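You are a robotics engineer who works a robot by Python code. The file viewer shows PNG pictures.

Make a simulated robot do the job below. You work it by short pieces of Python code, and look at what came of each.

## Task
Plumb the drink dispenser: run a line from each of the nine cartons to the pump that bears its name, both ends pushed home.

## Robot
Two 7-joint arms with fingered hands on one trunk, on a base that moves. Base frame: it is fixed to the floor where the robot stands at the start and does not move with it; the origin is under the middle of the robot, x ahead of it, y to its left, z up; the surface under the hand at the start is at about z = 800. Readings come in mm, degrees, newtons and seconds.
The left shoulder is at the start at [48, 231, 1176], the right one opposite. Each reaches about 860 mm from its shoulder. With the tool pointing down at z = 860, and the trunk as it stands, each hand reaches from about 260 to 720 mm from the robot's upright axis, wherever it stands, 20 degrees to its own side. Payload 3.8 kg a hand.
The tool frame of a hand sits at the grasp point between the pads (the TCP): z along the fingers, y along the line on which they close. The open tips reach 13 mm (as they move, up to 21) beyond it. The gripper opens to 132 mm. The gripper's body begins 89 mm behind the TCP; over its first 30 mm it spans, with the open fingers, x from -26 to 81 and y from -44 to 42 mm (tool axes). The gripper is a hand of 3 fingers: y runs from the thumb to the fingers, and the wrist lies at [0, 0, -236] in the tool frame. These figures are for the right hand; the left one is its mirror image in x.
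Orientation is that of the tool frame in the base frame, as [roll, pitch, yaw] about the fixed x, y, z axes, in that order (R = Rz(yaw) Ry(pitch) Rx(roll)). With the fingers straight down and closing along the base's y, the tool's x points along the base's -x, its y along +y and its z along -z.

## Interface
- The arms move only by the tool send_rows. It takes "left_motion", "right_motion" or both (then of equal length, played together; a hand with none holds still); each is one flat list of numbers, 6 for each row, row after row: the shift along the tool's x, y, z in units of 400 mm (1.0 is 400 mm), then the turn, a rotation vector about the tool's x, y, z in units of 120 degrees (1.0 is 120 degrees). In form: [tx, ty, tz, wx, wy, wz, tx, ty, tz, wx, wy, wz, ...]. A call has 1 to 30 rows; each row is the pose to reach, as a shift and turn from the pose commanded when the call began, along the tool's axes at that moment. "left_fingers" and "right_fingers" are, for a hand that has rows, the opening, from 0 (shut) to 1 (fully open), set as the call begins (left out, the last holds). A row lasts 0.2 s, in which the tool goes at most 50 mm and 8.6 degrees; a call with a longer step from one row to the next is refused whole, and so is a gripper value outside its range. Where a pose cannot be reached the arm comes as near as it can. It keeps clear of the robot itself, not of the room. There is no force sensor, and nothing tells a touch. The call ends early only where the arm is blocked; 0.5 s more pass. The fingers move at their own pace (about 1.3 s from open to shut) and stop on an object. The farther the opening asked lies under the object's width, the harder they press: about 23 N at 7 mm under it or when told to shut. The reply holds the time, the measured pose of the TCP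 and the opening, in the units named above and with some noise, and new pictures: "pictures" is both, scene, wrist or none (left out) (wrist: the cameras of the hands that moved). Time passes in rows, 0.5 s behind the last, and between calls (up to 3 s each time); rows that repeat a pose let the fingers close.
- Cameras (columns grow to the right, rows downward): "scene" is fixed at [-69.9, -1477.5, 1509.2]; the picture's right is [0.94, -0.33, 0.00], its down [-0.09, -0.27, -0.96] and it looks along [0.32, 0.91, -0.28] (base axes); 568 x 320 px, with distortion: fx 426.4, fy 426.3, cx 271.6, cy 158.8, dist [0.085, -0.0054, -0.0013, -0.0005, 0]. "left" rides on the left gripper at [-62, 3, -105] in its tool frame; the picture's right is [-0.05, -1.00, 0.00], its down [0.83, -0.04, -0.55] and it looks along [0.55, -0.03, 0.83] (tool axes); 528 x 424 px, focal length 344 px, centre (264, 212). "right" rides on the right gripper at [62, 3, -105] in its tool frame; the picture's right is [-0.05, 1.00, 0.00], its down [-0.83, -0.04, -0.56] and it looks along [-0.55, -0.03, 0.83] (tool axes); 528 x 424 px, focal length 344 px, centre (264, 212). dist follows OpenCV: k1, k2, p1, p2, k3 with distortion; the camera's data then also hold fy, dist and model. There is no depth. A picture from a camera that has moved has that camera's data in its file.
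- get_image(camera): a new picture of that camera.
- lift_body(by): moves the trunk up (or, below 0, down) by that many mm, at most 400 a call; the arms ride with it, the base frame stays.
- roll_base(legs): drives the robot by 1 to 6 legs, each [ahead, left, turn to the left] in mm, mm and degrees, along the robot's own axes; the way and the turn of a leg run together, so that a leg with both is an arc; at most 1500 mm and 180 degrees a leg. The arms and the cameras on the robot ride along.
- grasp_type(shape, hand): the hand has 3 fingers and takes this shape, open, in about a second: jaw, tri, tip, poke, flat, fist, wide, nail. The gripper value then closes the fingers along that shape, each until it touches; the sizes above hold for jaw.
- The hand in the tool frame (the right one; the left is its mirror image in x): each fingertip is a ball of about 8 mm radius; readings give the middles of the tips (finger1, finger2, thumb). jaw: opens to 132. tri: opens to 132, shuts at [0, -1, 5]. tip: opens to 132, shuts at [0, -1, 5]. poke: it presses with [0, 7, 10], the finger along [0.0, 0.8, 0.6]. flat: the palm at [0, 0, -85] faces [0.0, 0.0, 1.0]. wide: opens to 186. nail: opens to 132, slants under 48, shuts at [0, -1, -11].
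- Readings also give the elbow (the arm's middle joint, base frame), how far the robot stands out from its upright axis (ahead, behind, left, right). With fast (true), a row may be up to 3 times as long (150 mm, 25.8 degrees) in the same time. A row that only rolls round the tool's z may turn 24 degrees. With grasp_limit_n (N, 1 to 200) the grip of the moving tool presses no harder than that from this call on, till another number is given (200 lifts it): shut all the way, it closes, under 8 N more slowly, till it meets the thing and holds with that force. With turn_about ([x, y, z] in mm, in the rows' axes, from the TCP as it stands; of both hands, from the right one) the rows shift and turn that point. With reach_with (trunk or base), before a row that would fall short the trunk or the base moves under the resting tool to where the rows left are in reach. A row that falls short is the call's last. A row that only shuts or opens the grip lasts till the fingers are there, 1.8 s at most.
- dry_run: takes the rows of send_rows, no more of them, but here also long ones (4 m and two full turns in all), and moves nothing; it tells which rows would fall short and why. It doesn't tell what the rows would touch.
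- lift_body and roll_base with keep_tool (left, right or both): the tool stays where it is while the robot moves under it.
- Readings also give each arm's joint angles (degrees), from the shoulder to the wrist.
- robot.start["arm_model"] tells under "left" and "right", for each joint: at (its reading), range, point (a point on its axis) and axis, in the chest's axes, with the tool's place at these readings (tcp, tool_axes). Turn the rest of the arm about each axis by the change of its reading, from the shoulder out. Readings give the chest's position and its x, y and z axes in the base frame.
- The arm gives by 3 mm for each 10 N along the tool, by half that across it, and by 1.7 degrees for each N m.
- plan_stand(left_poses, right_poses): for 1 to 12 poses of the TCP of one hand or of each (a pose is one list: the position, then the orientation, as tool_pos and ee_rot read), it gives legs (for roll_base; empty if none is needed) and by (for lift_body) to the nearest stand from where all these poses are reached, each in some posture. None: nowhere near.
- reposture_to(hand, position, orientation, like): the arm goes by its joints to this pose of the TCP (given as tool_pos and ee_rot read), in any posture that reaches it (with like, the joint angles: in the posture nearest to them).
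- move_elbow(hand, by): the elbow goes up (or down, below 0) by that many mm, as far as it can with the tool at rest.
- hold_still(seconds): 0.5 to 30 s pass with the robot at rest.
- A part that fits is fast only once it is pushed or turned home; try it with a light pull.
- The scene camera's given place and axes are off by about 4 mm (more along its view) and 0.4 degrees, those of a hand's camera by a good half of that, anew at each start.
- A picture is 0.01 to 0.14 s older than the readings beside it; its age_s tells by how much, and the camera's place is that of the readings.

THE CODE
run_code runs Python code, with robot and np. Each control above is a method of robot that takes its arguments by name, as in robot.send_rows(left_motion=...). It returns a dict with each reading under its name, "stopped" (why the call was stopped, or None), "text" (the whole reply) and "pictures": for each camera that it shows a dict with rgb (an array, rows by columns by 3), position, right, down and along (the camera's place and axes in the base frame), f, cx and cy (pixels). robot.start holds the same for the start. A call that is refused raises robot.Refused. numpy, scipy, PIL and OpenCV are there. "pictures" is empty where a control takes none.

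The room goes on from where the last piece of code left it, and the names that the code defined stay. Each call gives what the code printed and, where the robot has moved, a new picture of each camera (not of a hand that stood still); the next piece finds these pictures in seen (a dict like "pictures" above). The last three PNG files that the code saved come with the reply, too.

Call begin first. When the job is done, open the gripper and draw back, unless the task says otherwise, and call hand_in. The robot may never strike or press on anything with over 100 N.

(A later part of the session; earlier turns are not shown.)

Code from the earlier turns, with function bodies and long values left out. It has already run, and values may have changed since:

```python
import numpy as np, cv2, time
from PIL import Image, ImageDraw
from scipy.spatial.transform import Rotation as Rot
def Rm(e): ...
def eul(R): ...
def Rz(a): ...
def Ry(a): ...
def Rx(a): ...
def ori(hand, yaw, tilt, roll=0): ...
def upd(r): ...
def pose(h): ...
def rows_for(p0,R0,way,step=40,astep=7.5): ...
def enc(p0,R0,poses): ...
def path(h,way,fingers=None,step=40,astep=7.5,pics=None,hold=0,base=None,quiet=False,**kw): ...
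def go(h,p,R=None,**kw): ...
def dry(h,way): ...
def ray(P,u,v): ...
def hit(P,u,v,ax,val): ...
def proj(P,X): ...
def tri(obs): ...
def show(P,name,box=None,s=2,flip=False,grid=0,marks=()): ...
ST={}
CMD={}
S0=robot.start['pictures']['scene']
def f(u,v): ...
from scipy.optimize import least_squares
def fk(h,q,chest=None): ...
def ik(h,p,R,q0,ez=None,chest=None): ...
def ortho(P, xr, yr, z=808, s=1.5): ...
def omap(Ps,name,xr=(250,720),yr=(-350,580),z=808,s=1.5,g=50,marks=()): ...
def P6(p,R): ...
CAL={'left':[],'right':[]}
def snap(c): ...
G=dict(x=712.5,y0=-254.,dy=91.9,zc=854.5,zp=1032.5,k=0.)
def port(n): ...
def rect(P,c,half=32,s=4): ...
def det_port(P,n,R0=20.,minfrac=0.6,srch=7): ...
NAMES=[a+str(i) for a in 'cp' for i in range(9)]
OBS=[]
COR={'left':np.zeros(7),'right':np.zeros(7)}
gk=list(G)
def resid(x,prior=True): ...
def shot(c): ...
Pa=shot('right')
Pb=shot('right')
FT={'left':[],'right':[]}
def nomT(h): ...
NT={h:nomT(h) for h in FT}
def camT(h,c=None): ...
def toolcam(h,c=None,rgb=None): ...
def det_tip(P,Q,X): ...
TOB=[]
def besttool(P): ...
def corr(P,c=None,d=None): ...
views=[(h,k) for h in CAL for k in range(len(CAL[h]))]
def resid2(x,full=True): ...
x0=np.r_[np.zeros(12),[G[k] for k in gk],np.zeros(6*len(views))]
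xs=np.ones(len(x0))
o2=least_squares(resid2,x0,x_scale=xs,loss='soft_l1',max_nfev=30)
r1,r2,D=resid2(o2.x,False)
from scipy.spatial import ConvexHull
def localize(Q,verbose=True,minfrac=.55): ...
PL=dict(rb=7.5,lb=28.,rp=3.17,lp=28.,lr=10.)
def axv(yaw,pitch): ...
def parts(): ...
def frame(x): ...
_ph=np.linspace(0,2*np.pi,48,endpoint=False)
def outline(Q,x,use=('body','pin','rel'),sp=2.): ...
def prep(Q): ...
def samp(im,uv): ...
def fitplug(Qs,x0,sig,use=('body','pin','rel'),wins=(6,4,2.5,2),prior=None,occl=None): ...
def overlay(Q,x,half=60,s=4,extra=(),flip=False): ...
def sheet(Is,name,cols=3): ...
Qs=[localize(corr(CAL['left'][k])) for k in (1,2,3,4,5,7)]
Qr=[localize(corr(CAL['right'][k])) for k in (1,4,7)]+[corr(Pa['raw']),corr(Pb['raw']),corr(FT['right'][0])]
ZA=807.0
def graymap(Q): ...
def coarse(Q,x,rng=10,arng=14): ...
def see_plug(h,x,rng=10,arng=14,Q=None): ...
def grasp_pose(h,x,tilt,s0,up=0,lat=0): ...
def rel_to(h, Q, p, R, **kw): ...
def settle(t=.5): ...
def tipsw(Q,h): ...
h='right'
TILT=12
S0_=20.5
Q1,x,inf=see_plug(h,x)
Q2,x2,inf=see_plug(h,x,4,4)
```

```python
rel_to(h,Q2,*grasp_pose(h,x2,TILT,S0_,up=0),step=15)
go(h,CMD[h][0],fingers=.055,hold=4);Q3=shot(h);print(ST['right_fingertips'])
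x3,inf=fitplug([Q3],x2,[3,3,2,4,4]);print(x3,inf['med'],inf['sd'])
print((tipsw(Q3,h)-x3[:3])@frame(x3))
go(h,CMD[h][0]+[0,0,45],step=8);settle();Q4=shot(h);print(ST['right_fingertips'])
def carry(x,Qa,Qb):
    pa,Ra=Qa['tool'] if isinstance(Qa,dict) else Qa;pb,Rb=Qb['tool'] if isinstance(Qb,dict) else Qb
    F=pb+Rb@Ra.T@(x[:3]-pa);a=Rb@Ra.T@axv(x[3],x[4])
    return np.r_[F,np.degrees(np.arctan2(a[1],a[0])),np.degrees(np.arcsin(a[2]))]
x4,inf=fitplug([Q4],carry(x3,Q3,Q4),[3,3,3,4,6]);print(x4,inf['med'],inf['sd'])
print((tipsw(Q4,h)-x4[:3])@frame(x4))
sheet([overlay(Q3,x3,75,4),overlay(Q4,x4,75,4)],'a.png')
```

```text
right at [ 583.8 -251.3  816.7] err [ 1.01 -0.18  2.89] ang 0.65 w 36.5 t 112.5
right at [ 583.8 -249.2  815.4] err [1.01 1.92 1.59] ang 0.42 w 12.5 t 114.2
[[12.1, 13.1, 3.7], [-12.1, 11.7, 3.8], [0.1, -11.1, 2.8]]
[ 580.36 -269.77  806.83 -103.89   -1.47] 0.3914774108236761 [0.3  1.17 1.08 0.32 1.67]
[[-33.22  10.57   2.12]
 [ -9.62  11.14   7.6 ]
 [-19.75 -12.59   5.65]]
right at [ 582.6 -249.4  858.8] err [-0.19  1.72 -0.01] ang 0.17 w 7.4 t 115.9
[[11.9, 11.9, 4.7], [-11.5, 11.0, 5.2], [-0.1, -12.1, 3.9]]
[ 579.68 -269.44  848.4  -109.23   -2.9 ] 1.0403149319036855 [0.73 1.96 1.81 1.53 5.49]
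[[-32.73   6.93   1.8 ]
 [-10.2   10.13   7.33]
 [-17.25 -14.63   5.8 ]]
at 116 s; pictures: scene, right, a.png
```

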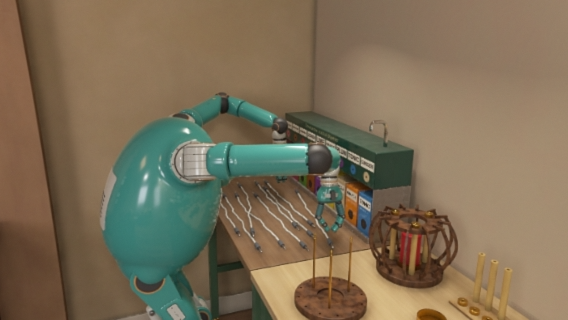

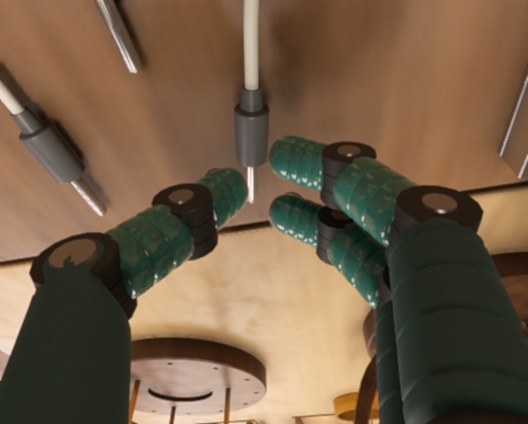

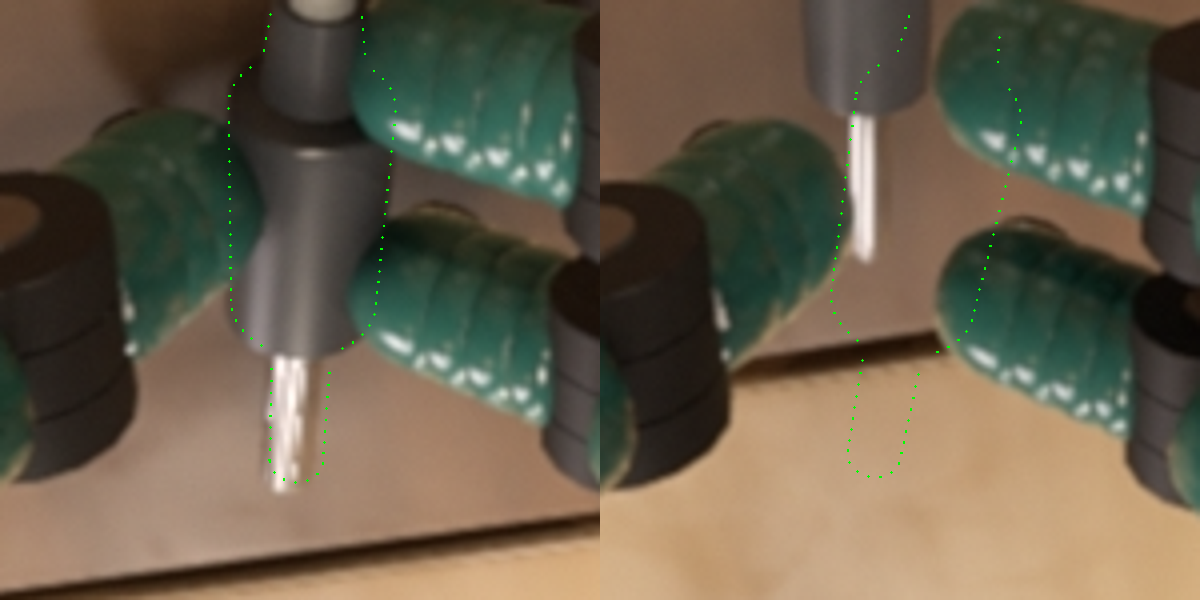

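```python
TILT=4;S0_=18
go(h,CMD[h][0],fingers=.27,hold=2);settle()
Q1,x,inf=see_plug(h,np.r_[x2[:2],ZA,x2[3],0])
rel_to(h,Q1,*grasp_pose(h,x,TILT,S0_,up=4),step=15);settle()
Q2,x2,inf=see_plug(h,x,4,4)
print((tipsw(Q2,h)-x2[:3])@frame(x2))
Qs=[Q2]
for up in (1,-1,-3):
    if up==1: rel_to(h,Q2,*grasp_pose(h,x2,TILT,S0_,up=up),step=15)
    else: go(h,CMD[h][0]+[0,0,-2])
    settle();Q=shot(h);Qs.append(Q)
    xx,inf=fitplug([Q],x2,[5,5,5,3,.1],use=('body','rel'));print(up,Q['tool'][0],xx,ST['right_fingertips'])
    print('  height by picture',Q['tool'][0][2]-xx[2], 'uv',proj(Q,xx[:3]))
sheet([overlay(Q,x2,75,3) for Q in Qs],'a.png',2)
```

```text
right at [ 582.8 -249.3  859. ] err [0.01 1.82 0.19] ang 0.19 w 36.0 t 117.5
 plug [ 574.93 -271.05  806.89 -103.31    0.03] sc 1.09 med 0.31 inl 69/79
right at [ 578.9 -254.9  818.1] err [-0.14  0.05  0.87] ang 0.49 w 36.0 t 119.2
 plug [ 574.76 -272.01  806.89 -103.04    0.04] sc 1.09 med 0.36 inl 79/97
[[-29.9   25.28   3.69]
 [ -5.54  25.66   6.55]
 [-18.48 -26.87   7.09]]
right at [ 580.8 -254.   815. ] err [1.43 1.11 1.09] ang 0.32 w 36.3 t 120.2
1 [ 580.36 -253.76  815.04] [ 575.83 -270.77  807.25 -103.42    0.04] [[12.1, 25.1, 5.9], [-12.4, 25.6, 4.8], [0.2, -27.0, 3.6]]
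  height by picture 7.789225479407719 uv [260.02 220.09]
right at [ 581.1 -254.   814.5] err [1.73 1.11 2.59] ang 0.30 w 36.3 t 121.2
-1 [ 579.93 -253.61  815.04] [ 575.2  -271.2   807.07 -103.03    0.05] [[12.1, 25.1, 5.9], [-12.4, 25.6, 4.8], [0.2, -27.0, 3.6]]
  height by picture 7.974203336879441 uv [259.95 221.03]
right at [ 579.5 -253.7  815.1] err [0.13 1.41 5.19] ang 0.35 w 36.2 t 122.2
-3 [ 580.38 -253.39  814.88] [ 575.67 -270.25  807.43 -103.34    0.05] [[11.7, 25.4, 5.4], [-12.4, 25.6, 4.8], [0.2, -27.0, 3.6]]
  height by picture 7.454715276719867 uv [259.46 220.75]
at 123 s; pictures: scene, right, a.png
```

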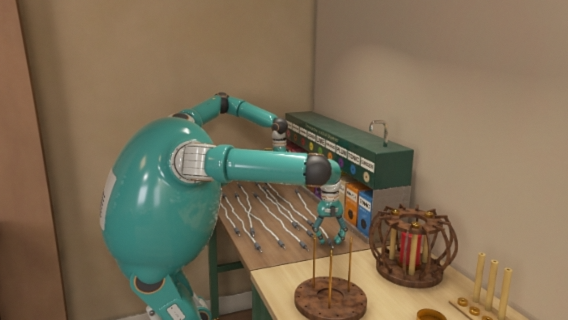

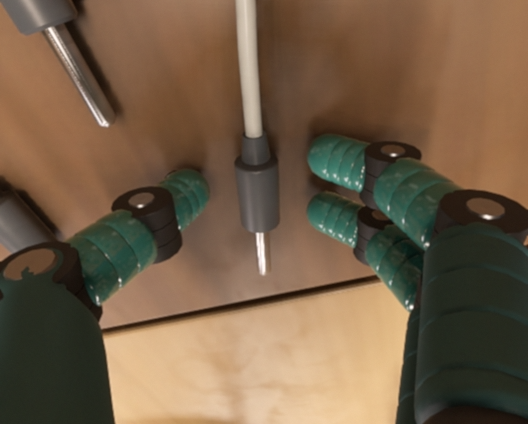

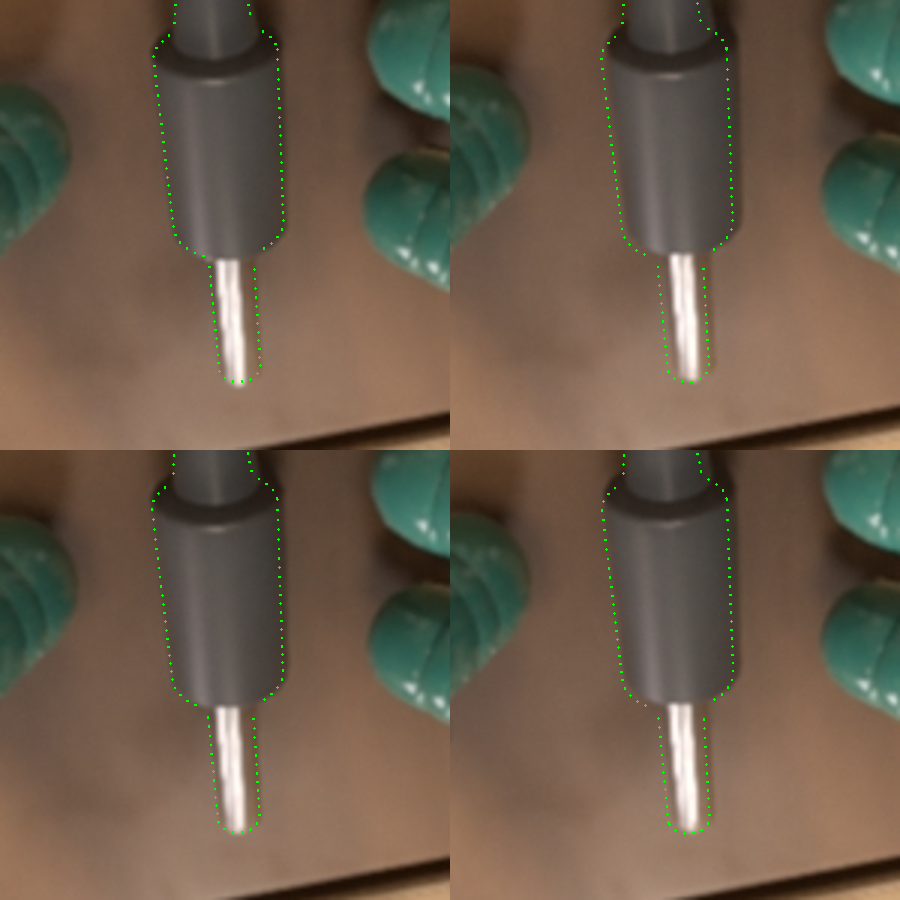

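```python
go(h,CMD[h][0]+[0,0,2.5])
go(h,CMD[h][0],fingers=0,hold=4);Q3=shot(h);print(ST['right_fingertips'])
x3,inf=fitplug([Q3],x2,[3,3,2,4,4]);print(x3,inf['med'],inf['sd'])
print((tipsw(Q3,h)-x3[:3])@frame(x3))
go(h,CMD[h][0]+[0,0,45],step=8);settle();Q4=shot(h);print(ST['right_fingertips'])
x4,inf=fitplug([Q4],carry(x3,Q3,Q4),[3,3,3,4,6]);print(x4,inf['med'],inf['sd'])
print((tipsw(Q4,h)-x4[:3])@frame(x4))
sheet([overlay(Q3,x3,75,4),overlay(Q4,x4,75,4)],'a.png')
```

```text
right at [ 579.7 -253.7  813.3] err [0.33 1.41 0.89] ang 0.30 w 34.9 t 123.4
right at [ 579.7 -252.8  814.9] err [0.33 2.31 2.49] ang 0.12 w 11.5 t 125.3
[[12.1, 15.3, 5.5], [-12.0, 14.8, 5.2], [-0.3, -11.5, 3.4]]
[ 577.87 -270.64  807.57 -103.52    0.61] 0.6322570718539069 [0.32 1.01 1.23 0.3  1.46]
[[-29.4   13.54   1.32]
 [ -5.35  13.2    3.03]
 [-16.95 -13.19   3.96]]
right at [ 578.9 -254.3  856.1] err [-0.47  0.81 -1.31] ang 0.17 w 11.4 t 126.9
[[12.1, 15.3, 5.5], [-12.0, 14.8, 5.2], [-0.3, -11.5, 3.4]]
[ 576.2  -272.4   847.   -103.91   -0.52] 0.6044105926937958 [0.27 0.92 1.08 0.34 1.48]
[[-30.1   13.65   2.29]
 [ -6.1   13.55   4.51]
 [-17.46 -12.95   5.3 ]]
at 127 s; pictures: scene, right, a.png
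```

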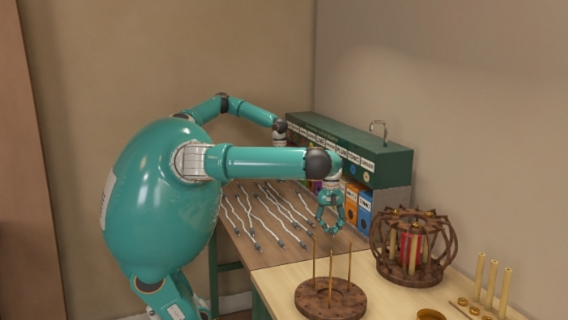

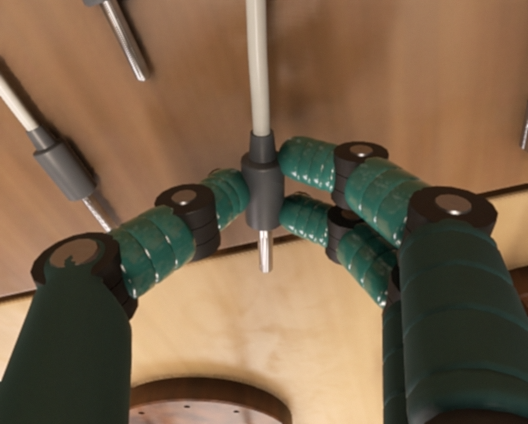

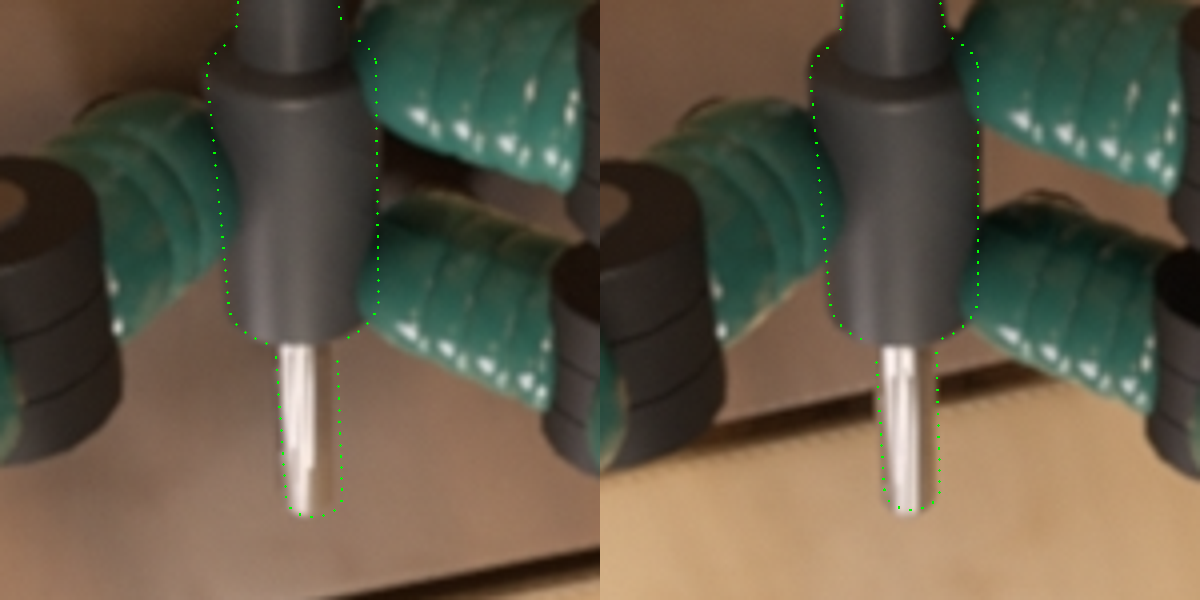

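```python
def inhand(x,Q):
    p,R=Q['tool'];return R.T@(x[:3]-p),R.T@axv(x[3],x[4])
def toworld(ih,Q):
    p,R=Q['tool'] if isinstance(Q,dict) else Q;a=R@ih[1]
    return np.r_[p+R@ih[0],np.degrees(np.arctan2(a[1],a[0])),np.degrees(np.arcsin(a[2]))]
def look_pose(h,T,yaw,elev,dist,off=8):
    # camera sees T, 'elev' deg below horizontal, 'off' deg outward of the optical axis
    R=ori(h,yaw,90-elev-33.7+off);t,M=camT(h)
    C=np.array(T,float)-dist*axv(yaw,-elev)
    return C-R@t,R
IH=inhand(x4,Q4);print(IH)
path('right',[([590,-252,885],ori('right',-70,4)),([635,-252,870],ori('right',0,4))],step=20)
go('right',[648,-251.6,861],ori('right',0,4));settle()
Q5=localize(shot('right'))
x5,inf=fitplug([Q5],toworld(IH,Q5),[3,3,3,4,6]);print(x5,inf['med'],inf['sd'],inhand(x5,Q5))
lp=look_pose('left',port('c0')-[25,0,0],-62,25,300);print(lp[0],dry('left',[lp]))
sheet([overlay(Q5,x5,75,4)],'a.png')
```

```text
(array([-17.49,   1.14,  10.13]), array([-1.  , -0.02,  0.08]))
right at [ 635.9 -251.6  869.3] err [ 0.9  0.4 -0.7] ang 0.22 w 11.4 t 130.7
right at [ 649.3 -249.8  860.7] err [ 1.3  1.8 -0.3] ang 0.25 w 11.4 t 131.3
 loc right ['c0'] [ 0.27 -0.51  0.39 -0.   -0.01 -0.01] res 0.00
[ 665.1  -249.81  853.15   -2.34    1.59] 0.28727003174151583 [0.76 0.1  0.92 0.22 1.06] (array([-16.28,   0.7 ,   8.84]), array([-1.  , -0.04,  0.04]))
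[ 620.58 -113.83  939.22] every row is in reach
left fingertips at the last pose, as now bent (base frame): [[600.0, -117.0, 927.0], [609.0, -134.0, 942.0], [642.0, -105.0, 935.0]]
at 132 s; pictures: scene, right, a.png
```

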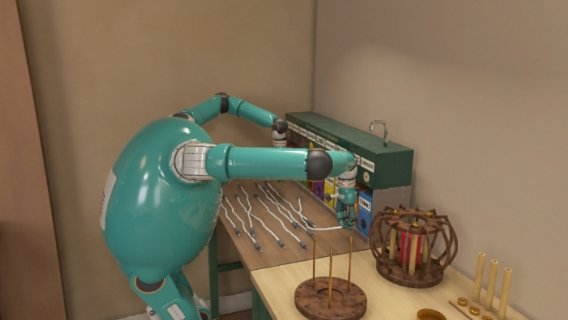

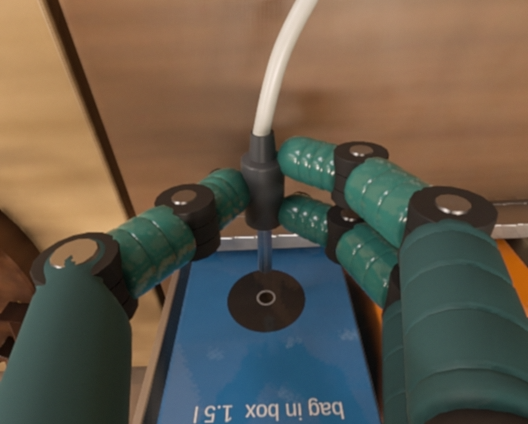

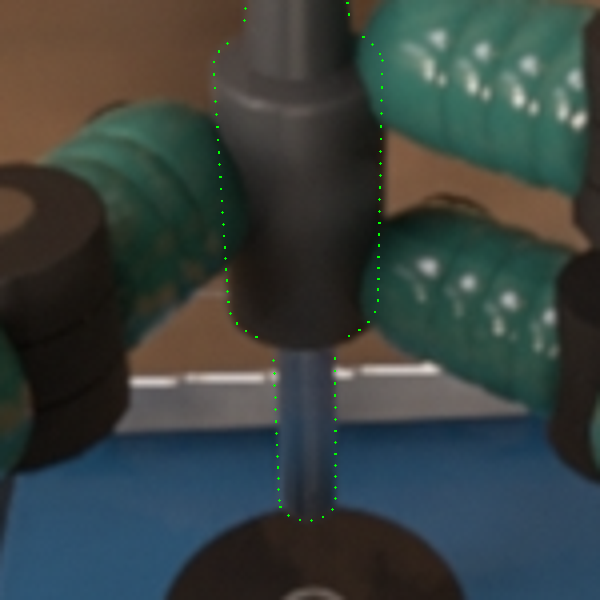

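```python
path('left',[([570,100,950],ori('left',-30,25)),look_pose('left',port('c0')-[25,0,0],-62,22,310)],fingers=.55);settle()
def both(h,ih,half=(75,40),name='a.png',extra=(),sig=(3,3,3,4,6)):
    o='left' if h=='right' else 'right'
    Qa=localize(shot(h));Qb=localize(shot(o))
    x0=toworld(ih,Qa);occ=[(c,9.5) for c in tipsw(Qa,h)]
    x,inf=fitplug([Qa,Qb],x0,sig,occl=occ)
    print(' fit',x,'med %.2f'%inf['med'],'sd',inf['sd'],'n',[len(m[1]) for m in inf['M']],'inhand',*inhand(x,Qa))
    if name: sheet([overlay(Qa,x,half[0],300/half[0],extra,True),overlay(Qb,x,half[1],300/half[1],extra,True)],name)
    return Qa,Qb,x
IH=inhand(x5,Q5)
Qa,Qb,x=both('right',IH,half=(75,55),extra=[port('c0')])
```

```text
left at [ 615.6 -100.4  934.6] err [ 1.39  1.45 -0.18] ang 0.34 w 72.8 t 134.7
 loc right ['c0'] [ 0.22 -0.07  0.29 -0.   -0.01 -0.  ] res 0.00
 loc left ['c0', 'c1', 'c2', 'p0', 'p1'] [-0.77  0.13 -0.12 -0.02 -0.01 -0.03] res 0.09
 fit [ 665.26 -250.08  852.39   -1.93    1.22] med 0.41 sd [0.42 0.1  0.38 0.22 0.82] n [95, 41] inhand [-16.85   0.57   9.57] [-1.   -0.04  0.05]
at 135 s; pictures: scene, left, a.png
```

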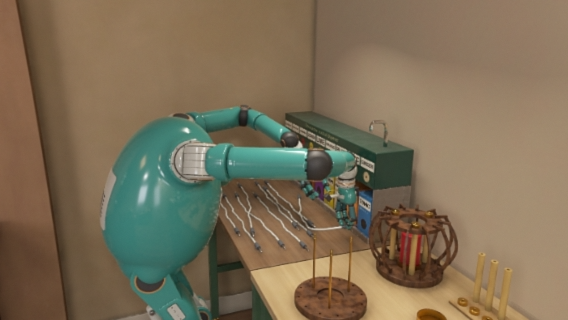

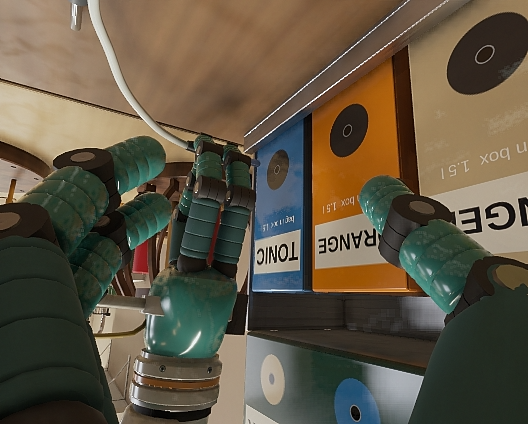

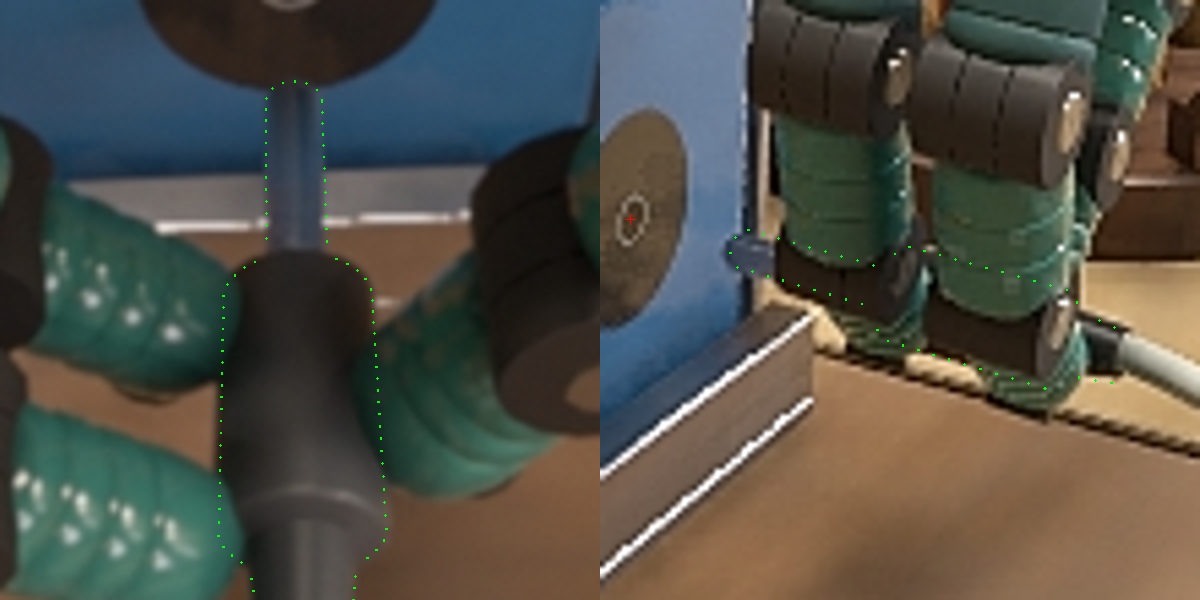

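```python
p,R=Qa['tool']
def ring(z,r): return [proj(Qb,p+R@np.array([-r,0,z]))]
ms=sum([ring(z,r) for z in(-40,-80,-120,-160,-200) for r in (0,26,40)],[])
show(Qb,'a.png',box=(90,120,330,424),s=4,marks=ms,flip=True)
show(seen['scene'],'b.png',box=(300,135,400,245),s=8)
show(S0,'c.png',box=(185,5,255,100),s=8)
```

```text
at 135 s; pictures: a.png, b.png, c.png
```

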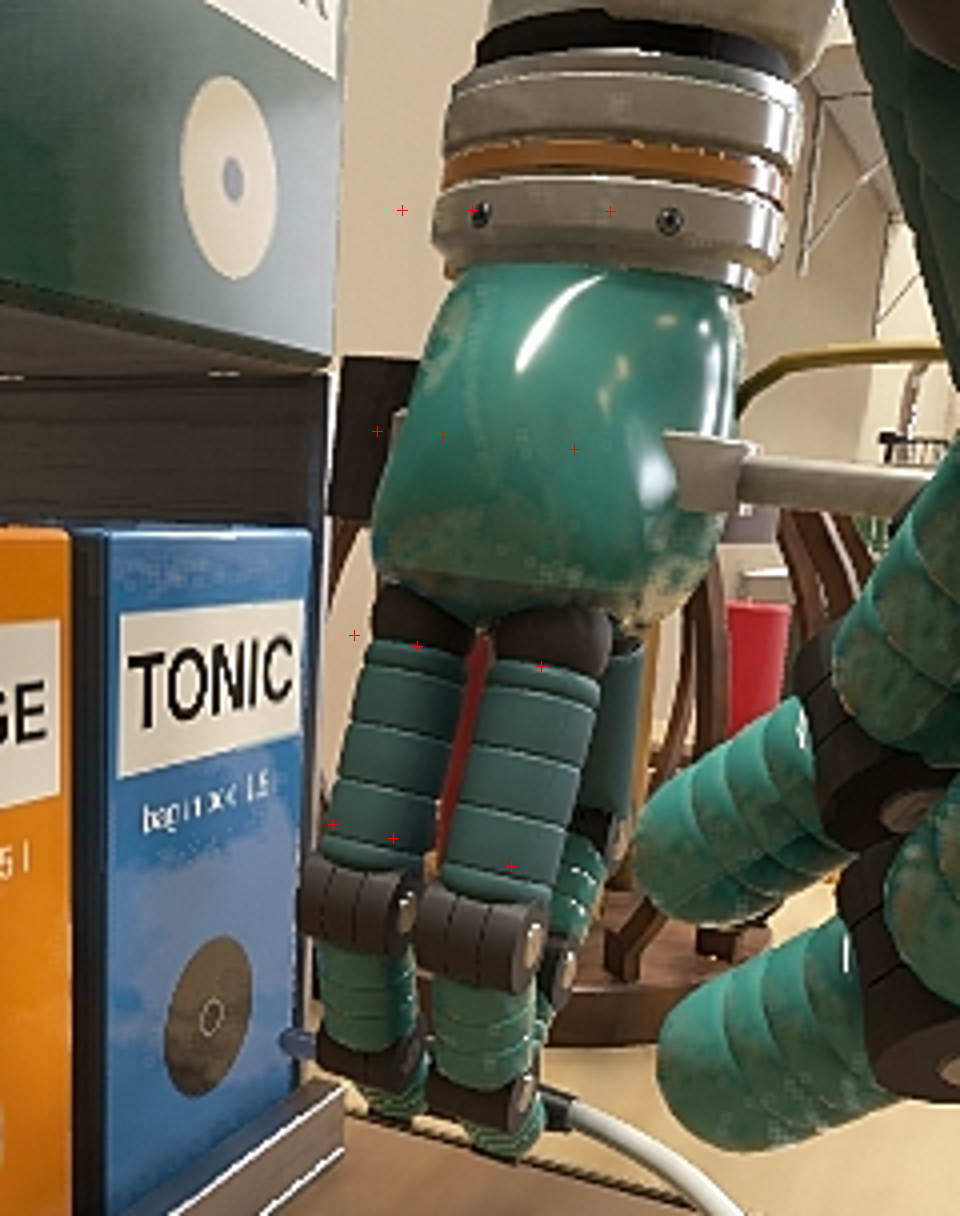

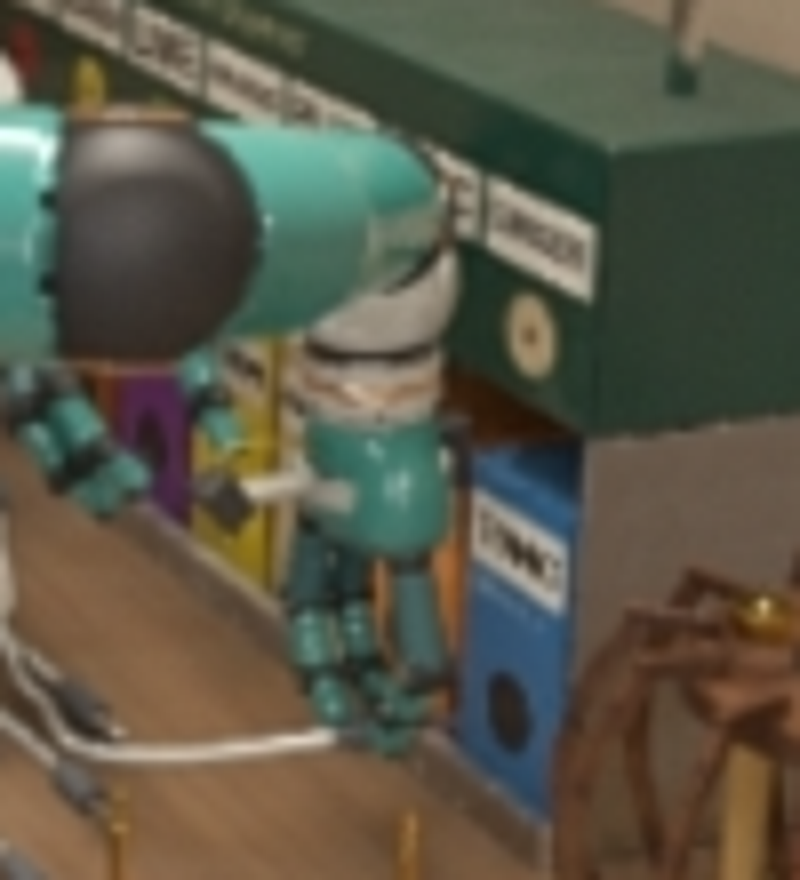

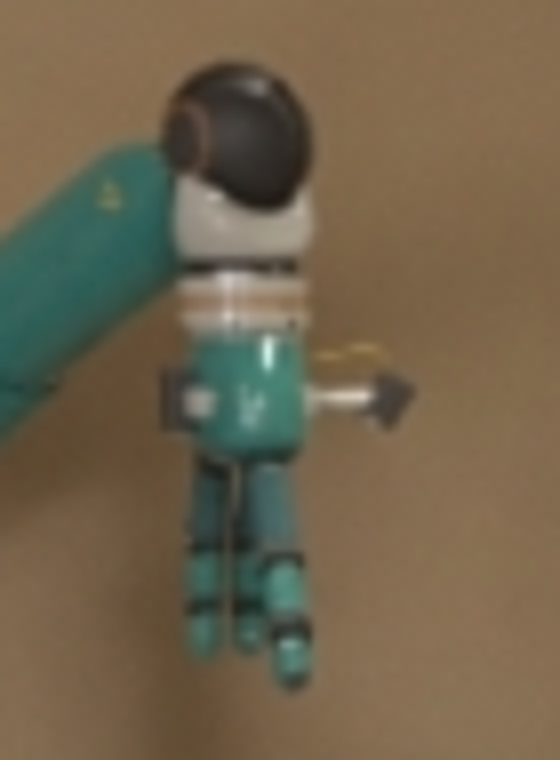

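```python
def tipof(x): return x[:3]+PL['lp']*axv(x[3],x[4])
def aim(h,Q,x,n,gap,mintilt=3.5,pitch=None,**kw):
    # put the pin's tip 'gap' mm in front of port n, axis along +x
    p,R=Q['tool'];tilt=np.degrees(np.arcsin(R[0,2]))
    dp=-x[4] if pitch is None else pitch-x[4]
    dp=max(dp,mintilt-tilt)
    dR=Ry(-dp)@Rz(-x[3]);T=port(n)-[gap,0,0]
    return rel_to(h,Q,T+dR@(p-tipof(x)),dR@R,**kw)
IH=inhand(x,Qa)
aim('right',Qa,x,'c0',5,step=8);settle()
Qa,Qb,x=both('right',IH,half=(75,55),extra=[port('c0')]);print(tipof(x)-port('c0'))
```

```text
right at [ 663.8 -253.3  861.5] err [-0.26  0.38  0.1 ] ang 0.34 w 11.2 t 136.2
 loc right ['c0'] [ 0.43 -0.89  0.49 -0.   -0.01 -0.01] res 0.01
 loc left ['c0', 'c1', 'c2', 'p0', 'p1'] [-0.74  0.21 -0.24 -0.01 -0.   -0.03] res 0.10
 fit [ 681.81 -252.18  853.04    0.09    0.75] med 0.39 sd [0.44 0.1  0.34 0.25 0.81] n [94, 34] inhand [-17.44   0.6    9.85] [-1.   -0.04  0.05]
[-4.41 -0.56  0.42]
at 137 s; pictures: scene, right, a.png
```

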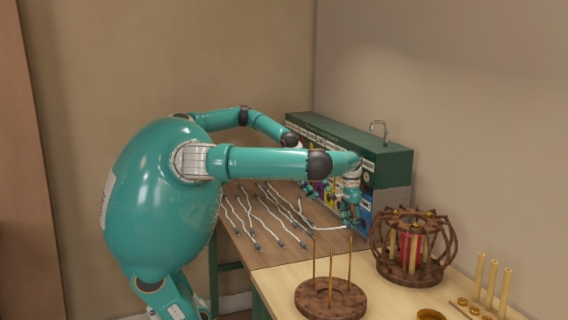

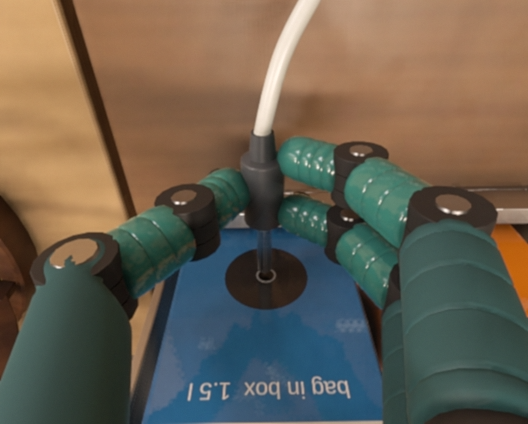

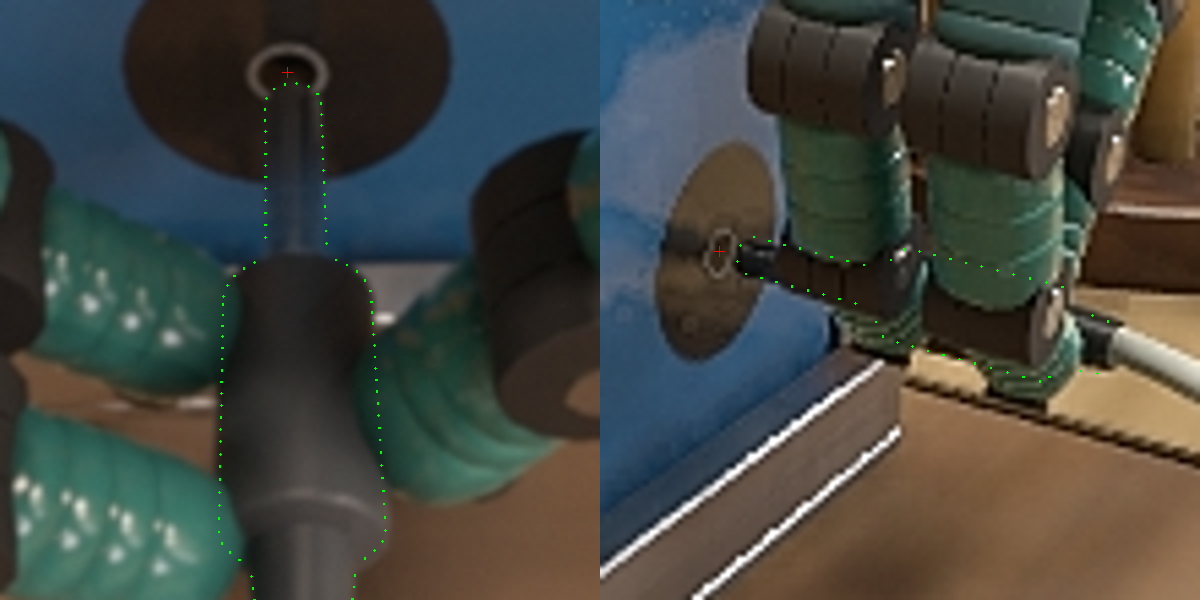

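```python
def mv(h,d,**kw): return go(h,CMD[h][0]+np.array(d,float),**kw)
mv('right',[1,.55,.1]);mv('right',[9.5,0,0],step=2);settle()
Qa,Qb,x=both('right',IH,half=(75,55),extra=[port('c0')]);print(tipof(x)-port('c0'),tipof(toworld(IH,Qa))-port('c0'))
```

```text
right at [ 666.  -253.5  861.1] err [ 0.94 -0.37 -0.4 ] ang 0.20 w 11.2 t 137.2
right at [ 674.4 -251.7  861.3] err [-0.16  1.43 -0.2 ] ang 0.20 w 11.2 t 138.5
 loc right ['c0'] [ 0.5  -0.67  0.52 -0.   -0.01 -0.01] res 0.01
 loc left ['c0', 'c1', 'c2', 'p0', 'p1'] [-0.76  0.21 -0.23 -0.01  0.   -0.03] res 0.10
 fit [ 690.45 -251.24  853.64   -0.61   -4.12] med 0.43 sd [0.56 0.1  0.58 0.24 0.94] n [91, 30] inhand [-15.57   0.35   9.09] [-0.99 -0.05  0.13]
[ 4.16  0.03 -1.43] [5.53 0.59 0.64]
at 139 s; pictures: scene, right, a.png
```

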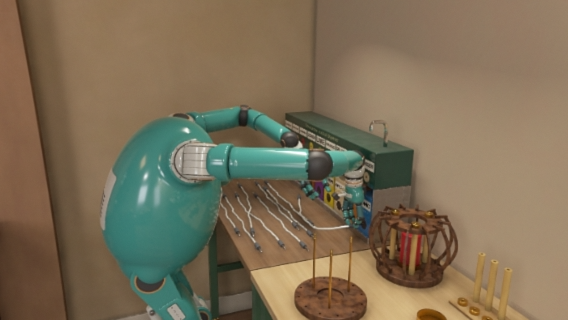

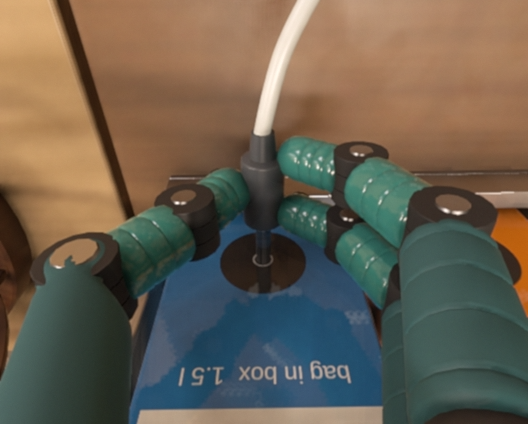

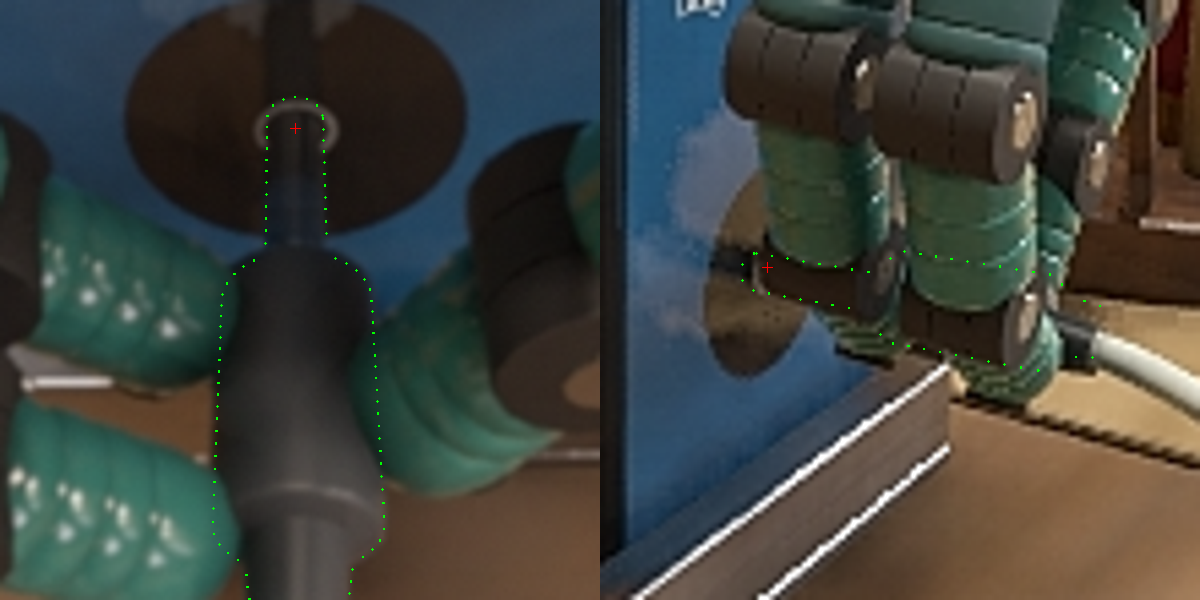

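```python
def depth(h,ih,n,Q=None,x=None):
    Q=Q or localize(shot(h),minfrac=.4)
    x0=toworld(ih,Q)
    xx,inf=fitplug([Q],x0,[3,3,.7,3,1],use=('body','rel'))
    print(' by hand',tipof(x0)-port(n),' by fit F',xx[:3]-port(n),xx[3:],'med %.2f'%inf['med'])
    return Q,xx
mv('right',[12,-.3,-.3],step=2);settle()
Qa,xx=depth('right',IH,'c0');Qb=localize(shot('left'))
sheet([overlay(Qa,xx,75,4,[port('c0')],True),overlay(Qb,xx,75,4,[port('c0')],True)],'a.png')
```

```text
right at [ 684.4 -253.3  860.8] err [-2.16  0.13 -0.4 ] ang 0.28 w 10.6 t 140.7
 loc right ['c0'] [ 0.57  0.31  0.5   0.   -0.    0.  ] res 0.01
 by hand [16.48  0.25  0.15]  by fit F [-12.21   0.13   0.3 ] [0.59 0.47] med 0.52
 loc left ['c1', 'c2', 'p0', 'p1'] [-0.79  0.14 -0.23 -0.04  0.02 -0.04] res 0.06
at 141 s; pictures: scene, right, a.png
```

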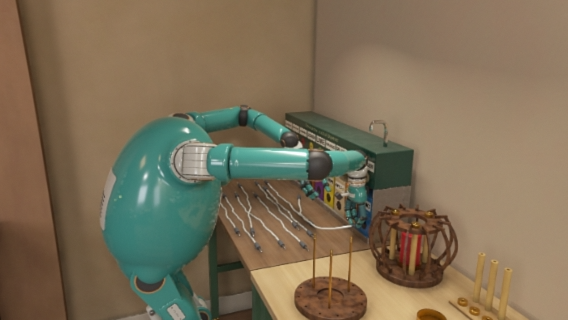

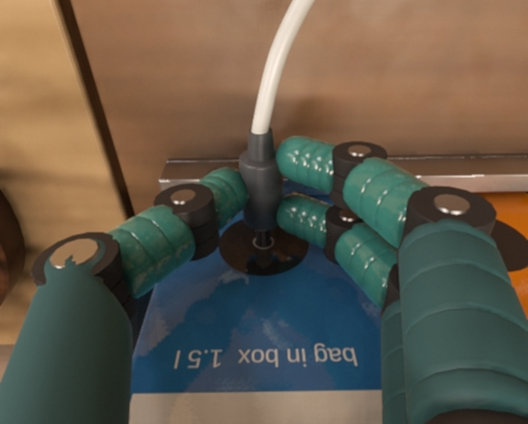

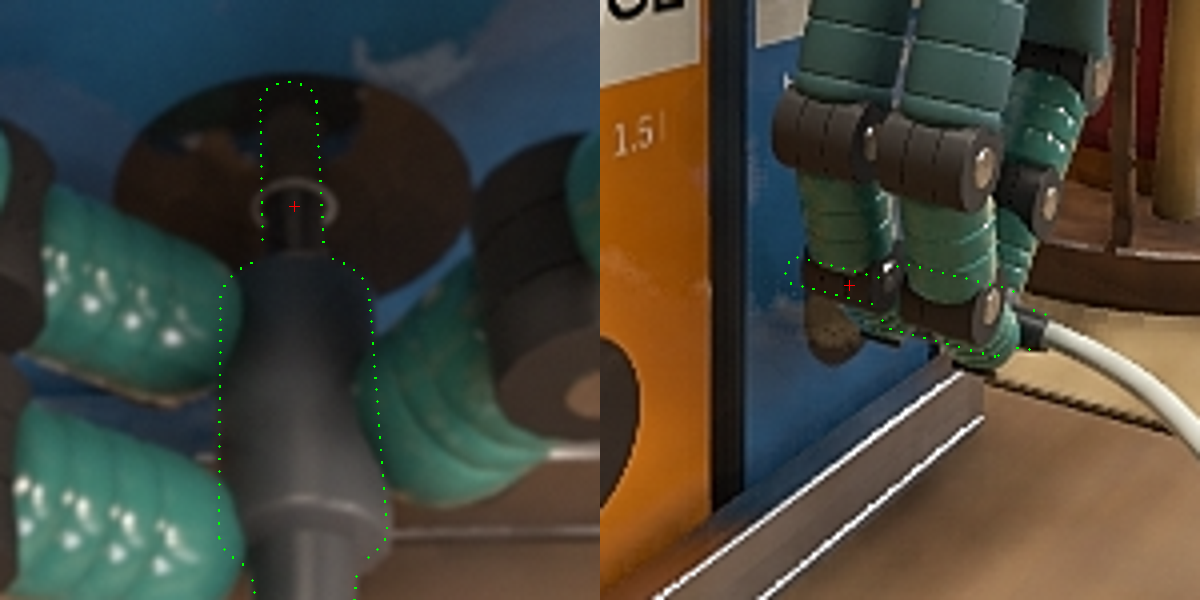

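```python
mv('right',[3,0,0],step=1.5);settle()
Qa,xx=depth('right',IH,'c0')
go('right',CMD['right'][0],fingers=.27,hold=3);settle()
Q6=localize(shot('right'),minfrac=.4)
x6,inf=fitplug([Q6],xx,[3,2,1,3,3],use=('body','rel'));print(x6[:3]-port('c0'),x6[3:],inf['med'])
def regrip_pose(h,F,tilt,s0,yaw=0):
    R=ori(h,yaw,tilt);c=np.array(F)-s0*axv(yaw,0)
    return c-R@np.array([0,-.5,4.4]),R
F=port('c0').copy();F[0]=x6[0]
rel_to('right',Q6,*regrip_pose('right',F,16,22),step=8,astep=5);settle()
Q7=localize(shot('right'),minfrac=.4)
x7,inf=fitplug([Q7],x6,[3,2,1,3,3],use=('body','rel'));print(x7[:3]-port('c0'),x7[3:],inf['med'])
print((tipsw(Q7,'right')-x7[:3])@frame(x7))
sheet([overlay(Q6,x6,75,4,[port('c0')],True),overlay(Q7,x7,75,4,[port('c0')],True)],'a.png')
```

```text
right at [ 687.3 -252.7  860.8] err [-2.26  0.73 -0.4 ] ang 0.45 w 10.6 t 141.8
 loc right ['c0'] [-0.02 -0.1  -0.02 -0.    0.   -0.  ] res 0.00
 by hand [18.15  0.31 -0.33]  by fit F [-10.65  -0.01  -0.17] [0.62 0.39] med 0.75
right at [ 690.  -252.3  860.5] err [ 0.44  1.13 -0.7 ] ang 0.34 w 35.2 t 144.1
 loc right ['c0'] [ 0.24  0.04  0.21  0.   -0.    0.  ] res 0.01
[-11.62  -0.44   1.13] [-0.33 -1.08] 0.9600486032308858
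right at [ 679.6 -249.3  857. ] err [ 0.43  2.19 -0.59] ang 0.29 w 35.2 t 145.7
 loc right ['c0'] [-0.15 -0.39 -0.19 -0.    0.   -0.  ] res 0.01
[-13.94   0.19   2.56] [ 0.35 -1.04] 0.6840479799286353
[[-31.92  27.16  -6.6 ]
 [ -9.03  26.8    0.26]
 [-19.83 -25.82  -3.24]]
at 146 s; pictures: scene, right, a.png
```

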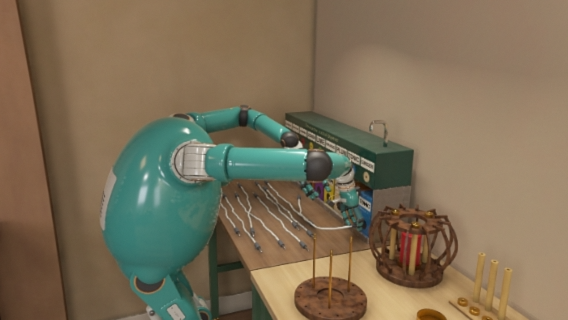

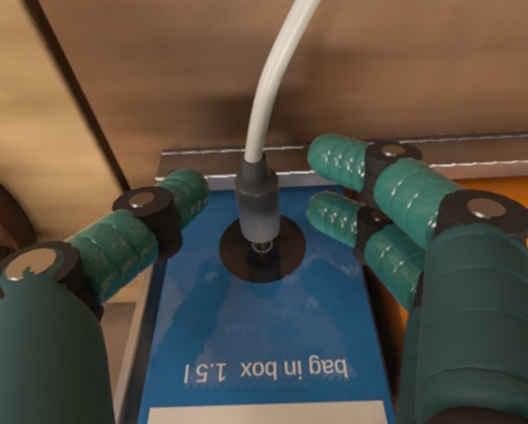

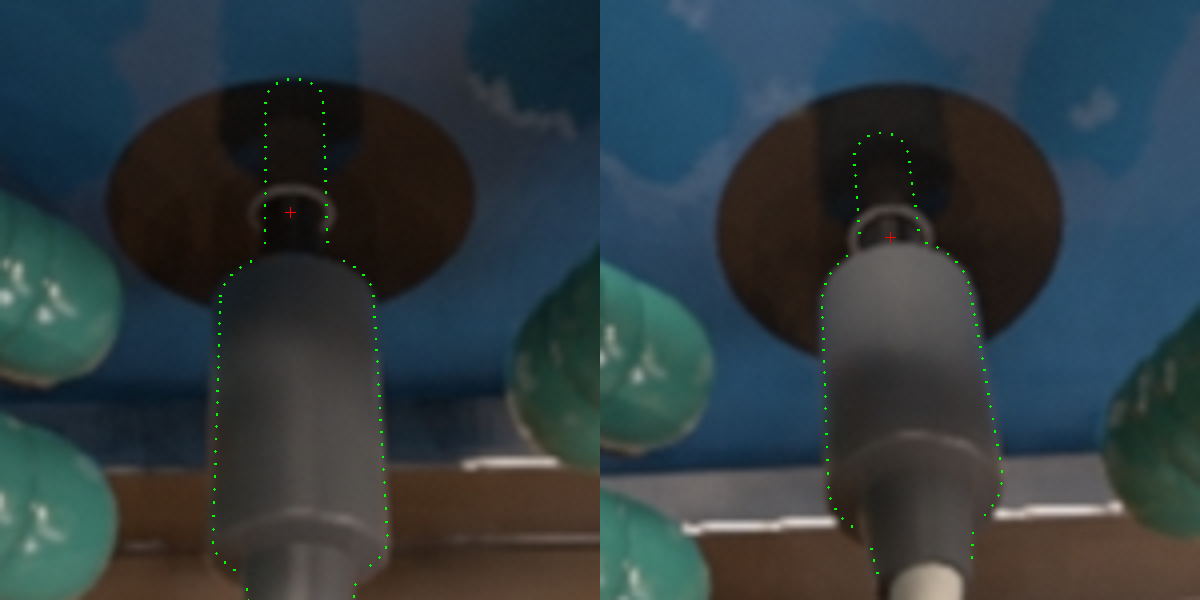

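```python
Qb=localize(shot('left'))
pc=port('c0')
for rb in (7.4,7.6,7.8,8.0,8.2):
    PL['rb']=rb
    xx,inf=fitplug([Q6,Q7],np.r_[pc-[11,0,0],0,0],[3,1,.05,1,.05],use=('body',));print(rb,xx[:3]-pc,xx[3:],inf['med'],inf['inl'],inf['n'])
    xx,inf=fitplug([localize(corr(CAL['left'][k]),False) for k in (1,4)],[668.6,263.1,807.5,81.7,0],[3,3,3,3,.1],use=('body',));print('   table',xx,inf['med'],inf['inl'],inf['n'])
PL['rb']=7.75
xx=np.r_[pc-[11,0,0],0,0]
sheet([overlay(Q7,xx,50,6,[pc],True),overlay(Qb,xx,50,6,[pc],True)],'a.png')
```

```text
loc left ['c1', 'c2', 'p0', 'p1'] [-1.53  0.63 -0.62 -0.02  0.03 -0.06] res 0.12
7.4 [-10.57  -0.59   0.01] [ 0.25 -0.  ] 1.1129771065177616 58 157
   table [668.15 262.81 808.28  81.15   0.  ] 0.2114837324330593 73 90
7.6 [-10.67  -0.38   0.01] [ 0.18 -0.  ] 1.1187787014850143 56 158
   table [668.44 262.93 807.59  81.39   0.  ] 0.1740473009100287 72 89
7.8 [-10.81  -0.26   0.  ] [-0.16 -0.  ] 0.7528680224655034 76 160
   table [668.85 262.96 806.87  81.2    0.  ] 0.18199537950625203 76 91
8.0 [-11.01  -0.07   0.  ] [0.28 0.  ] 0.4269894812023796 105 161
   table [669.2  263.04 806.24  81.01   0.  ] 0.21652286013627692 74 92
8.2 [-11.24  -0.02  -0.  ] [0.35 0.  ] 0.431249727052772 132 166
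   table [668.17 263.01 806.99  81.12   0.  ] 0.24498613220521262 55 93
at 146 s; pictures: a.png
```

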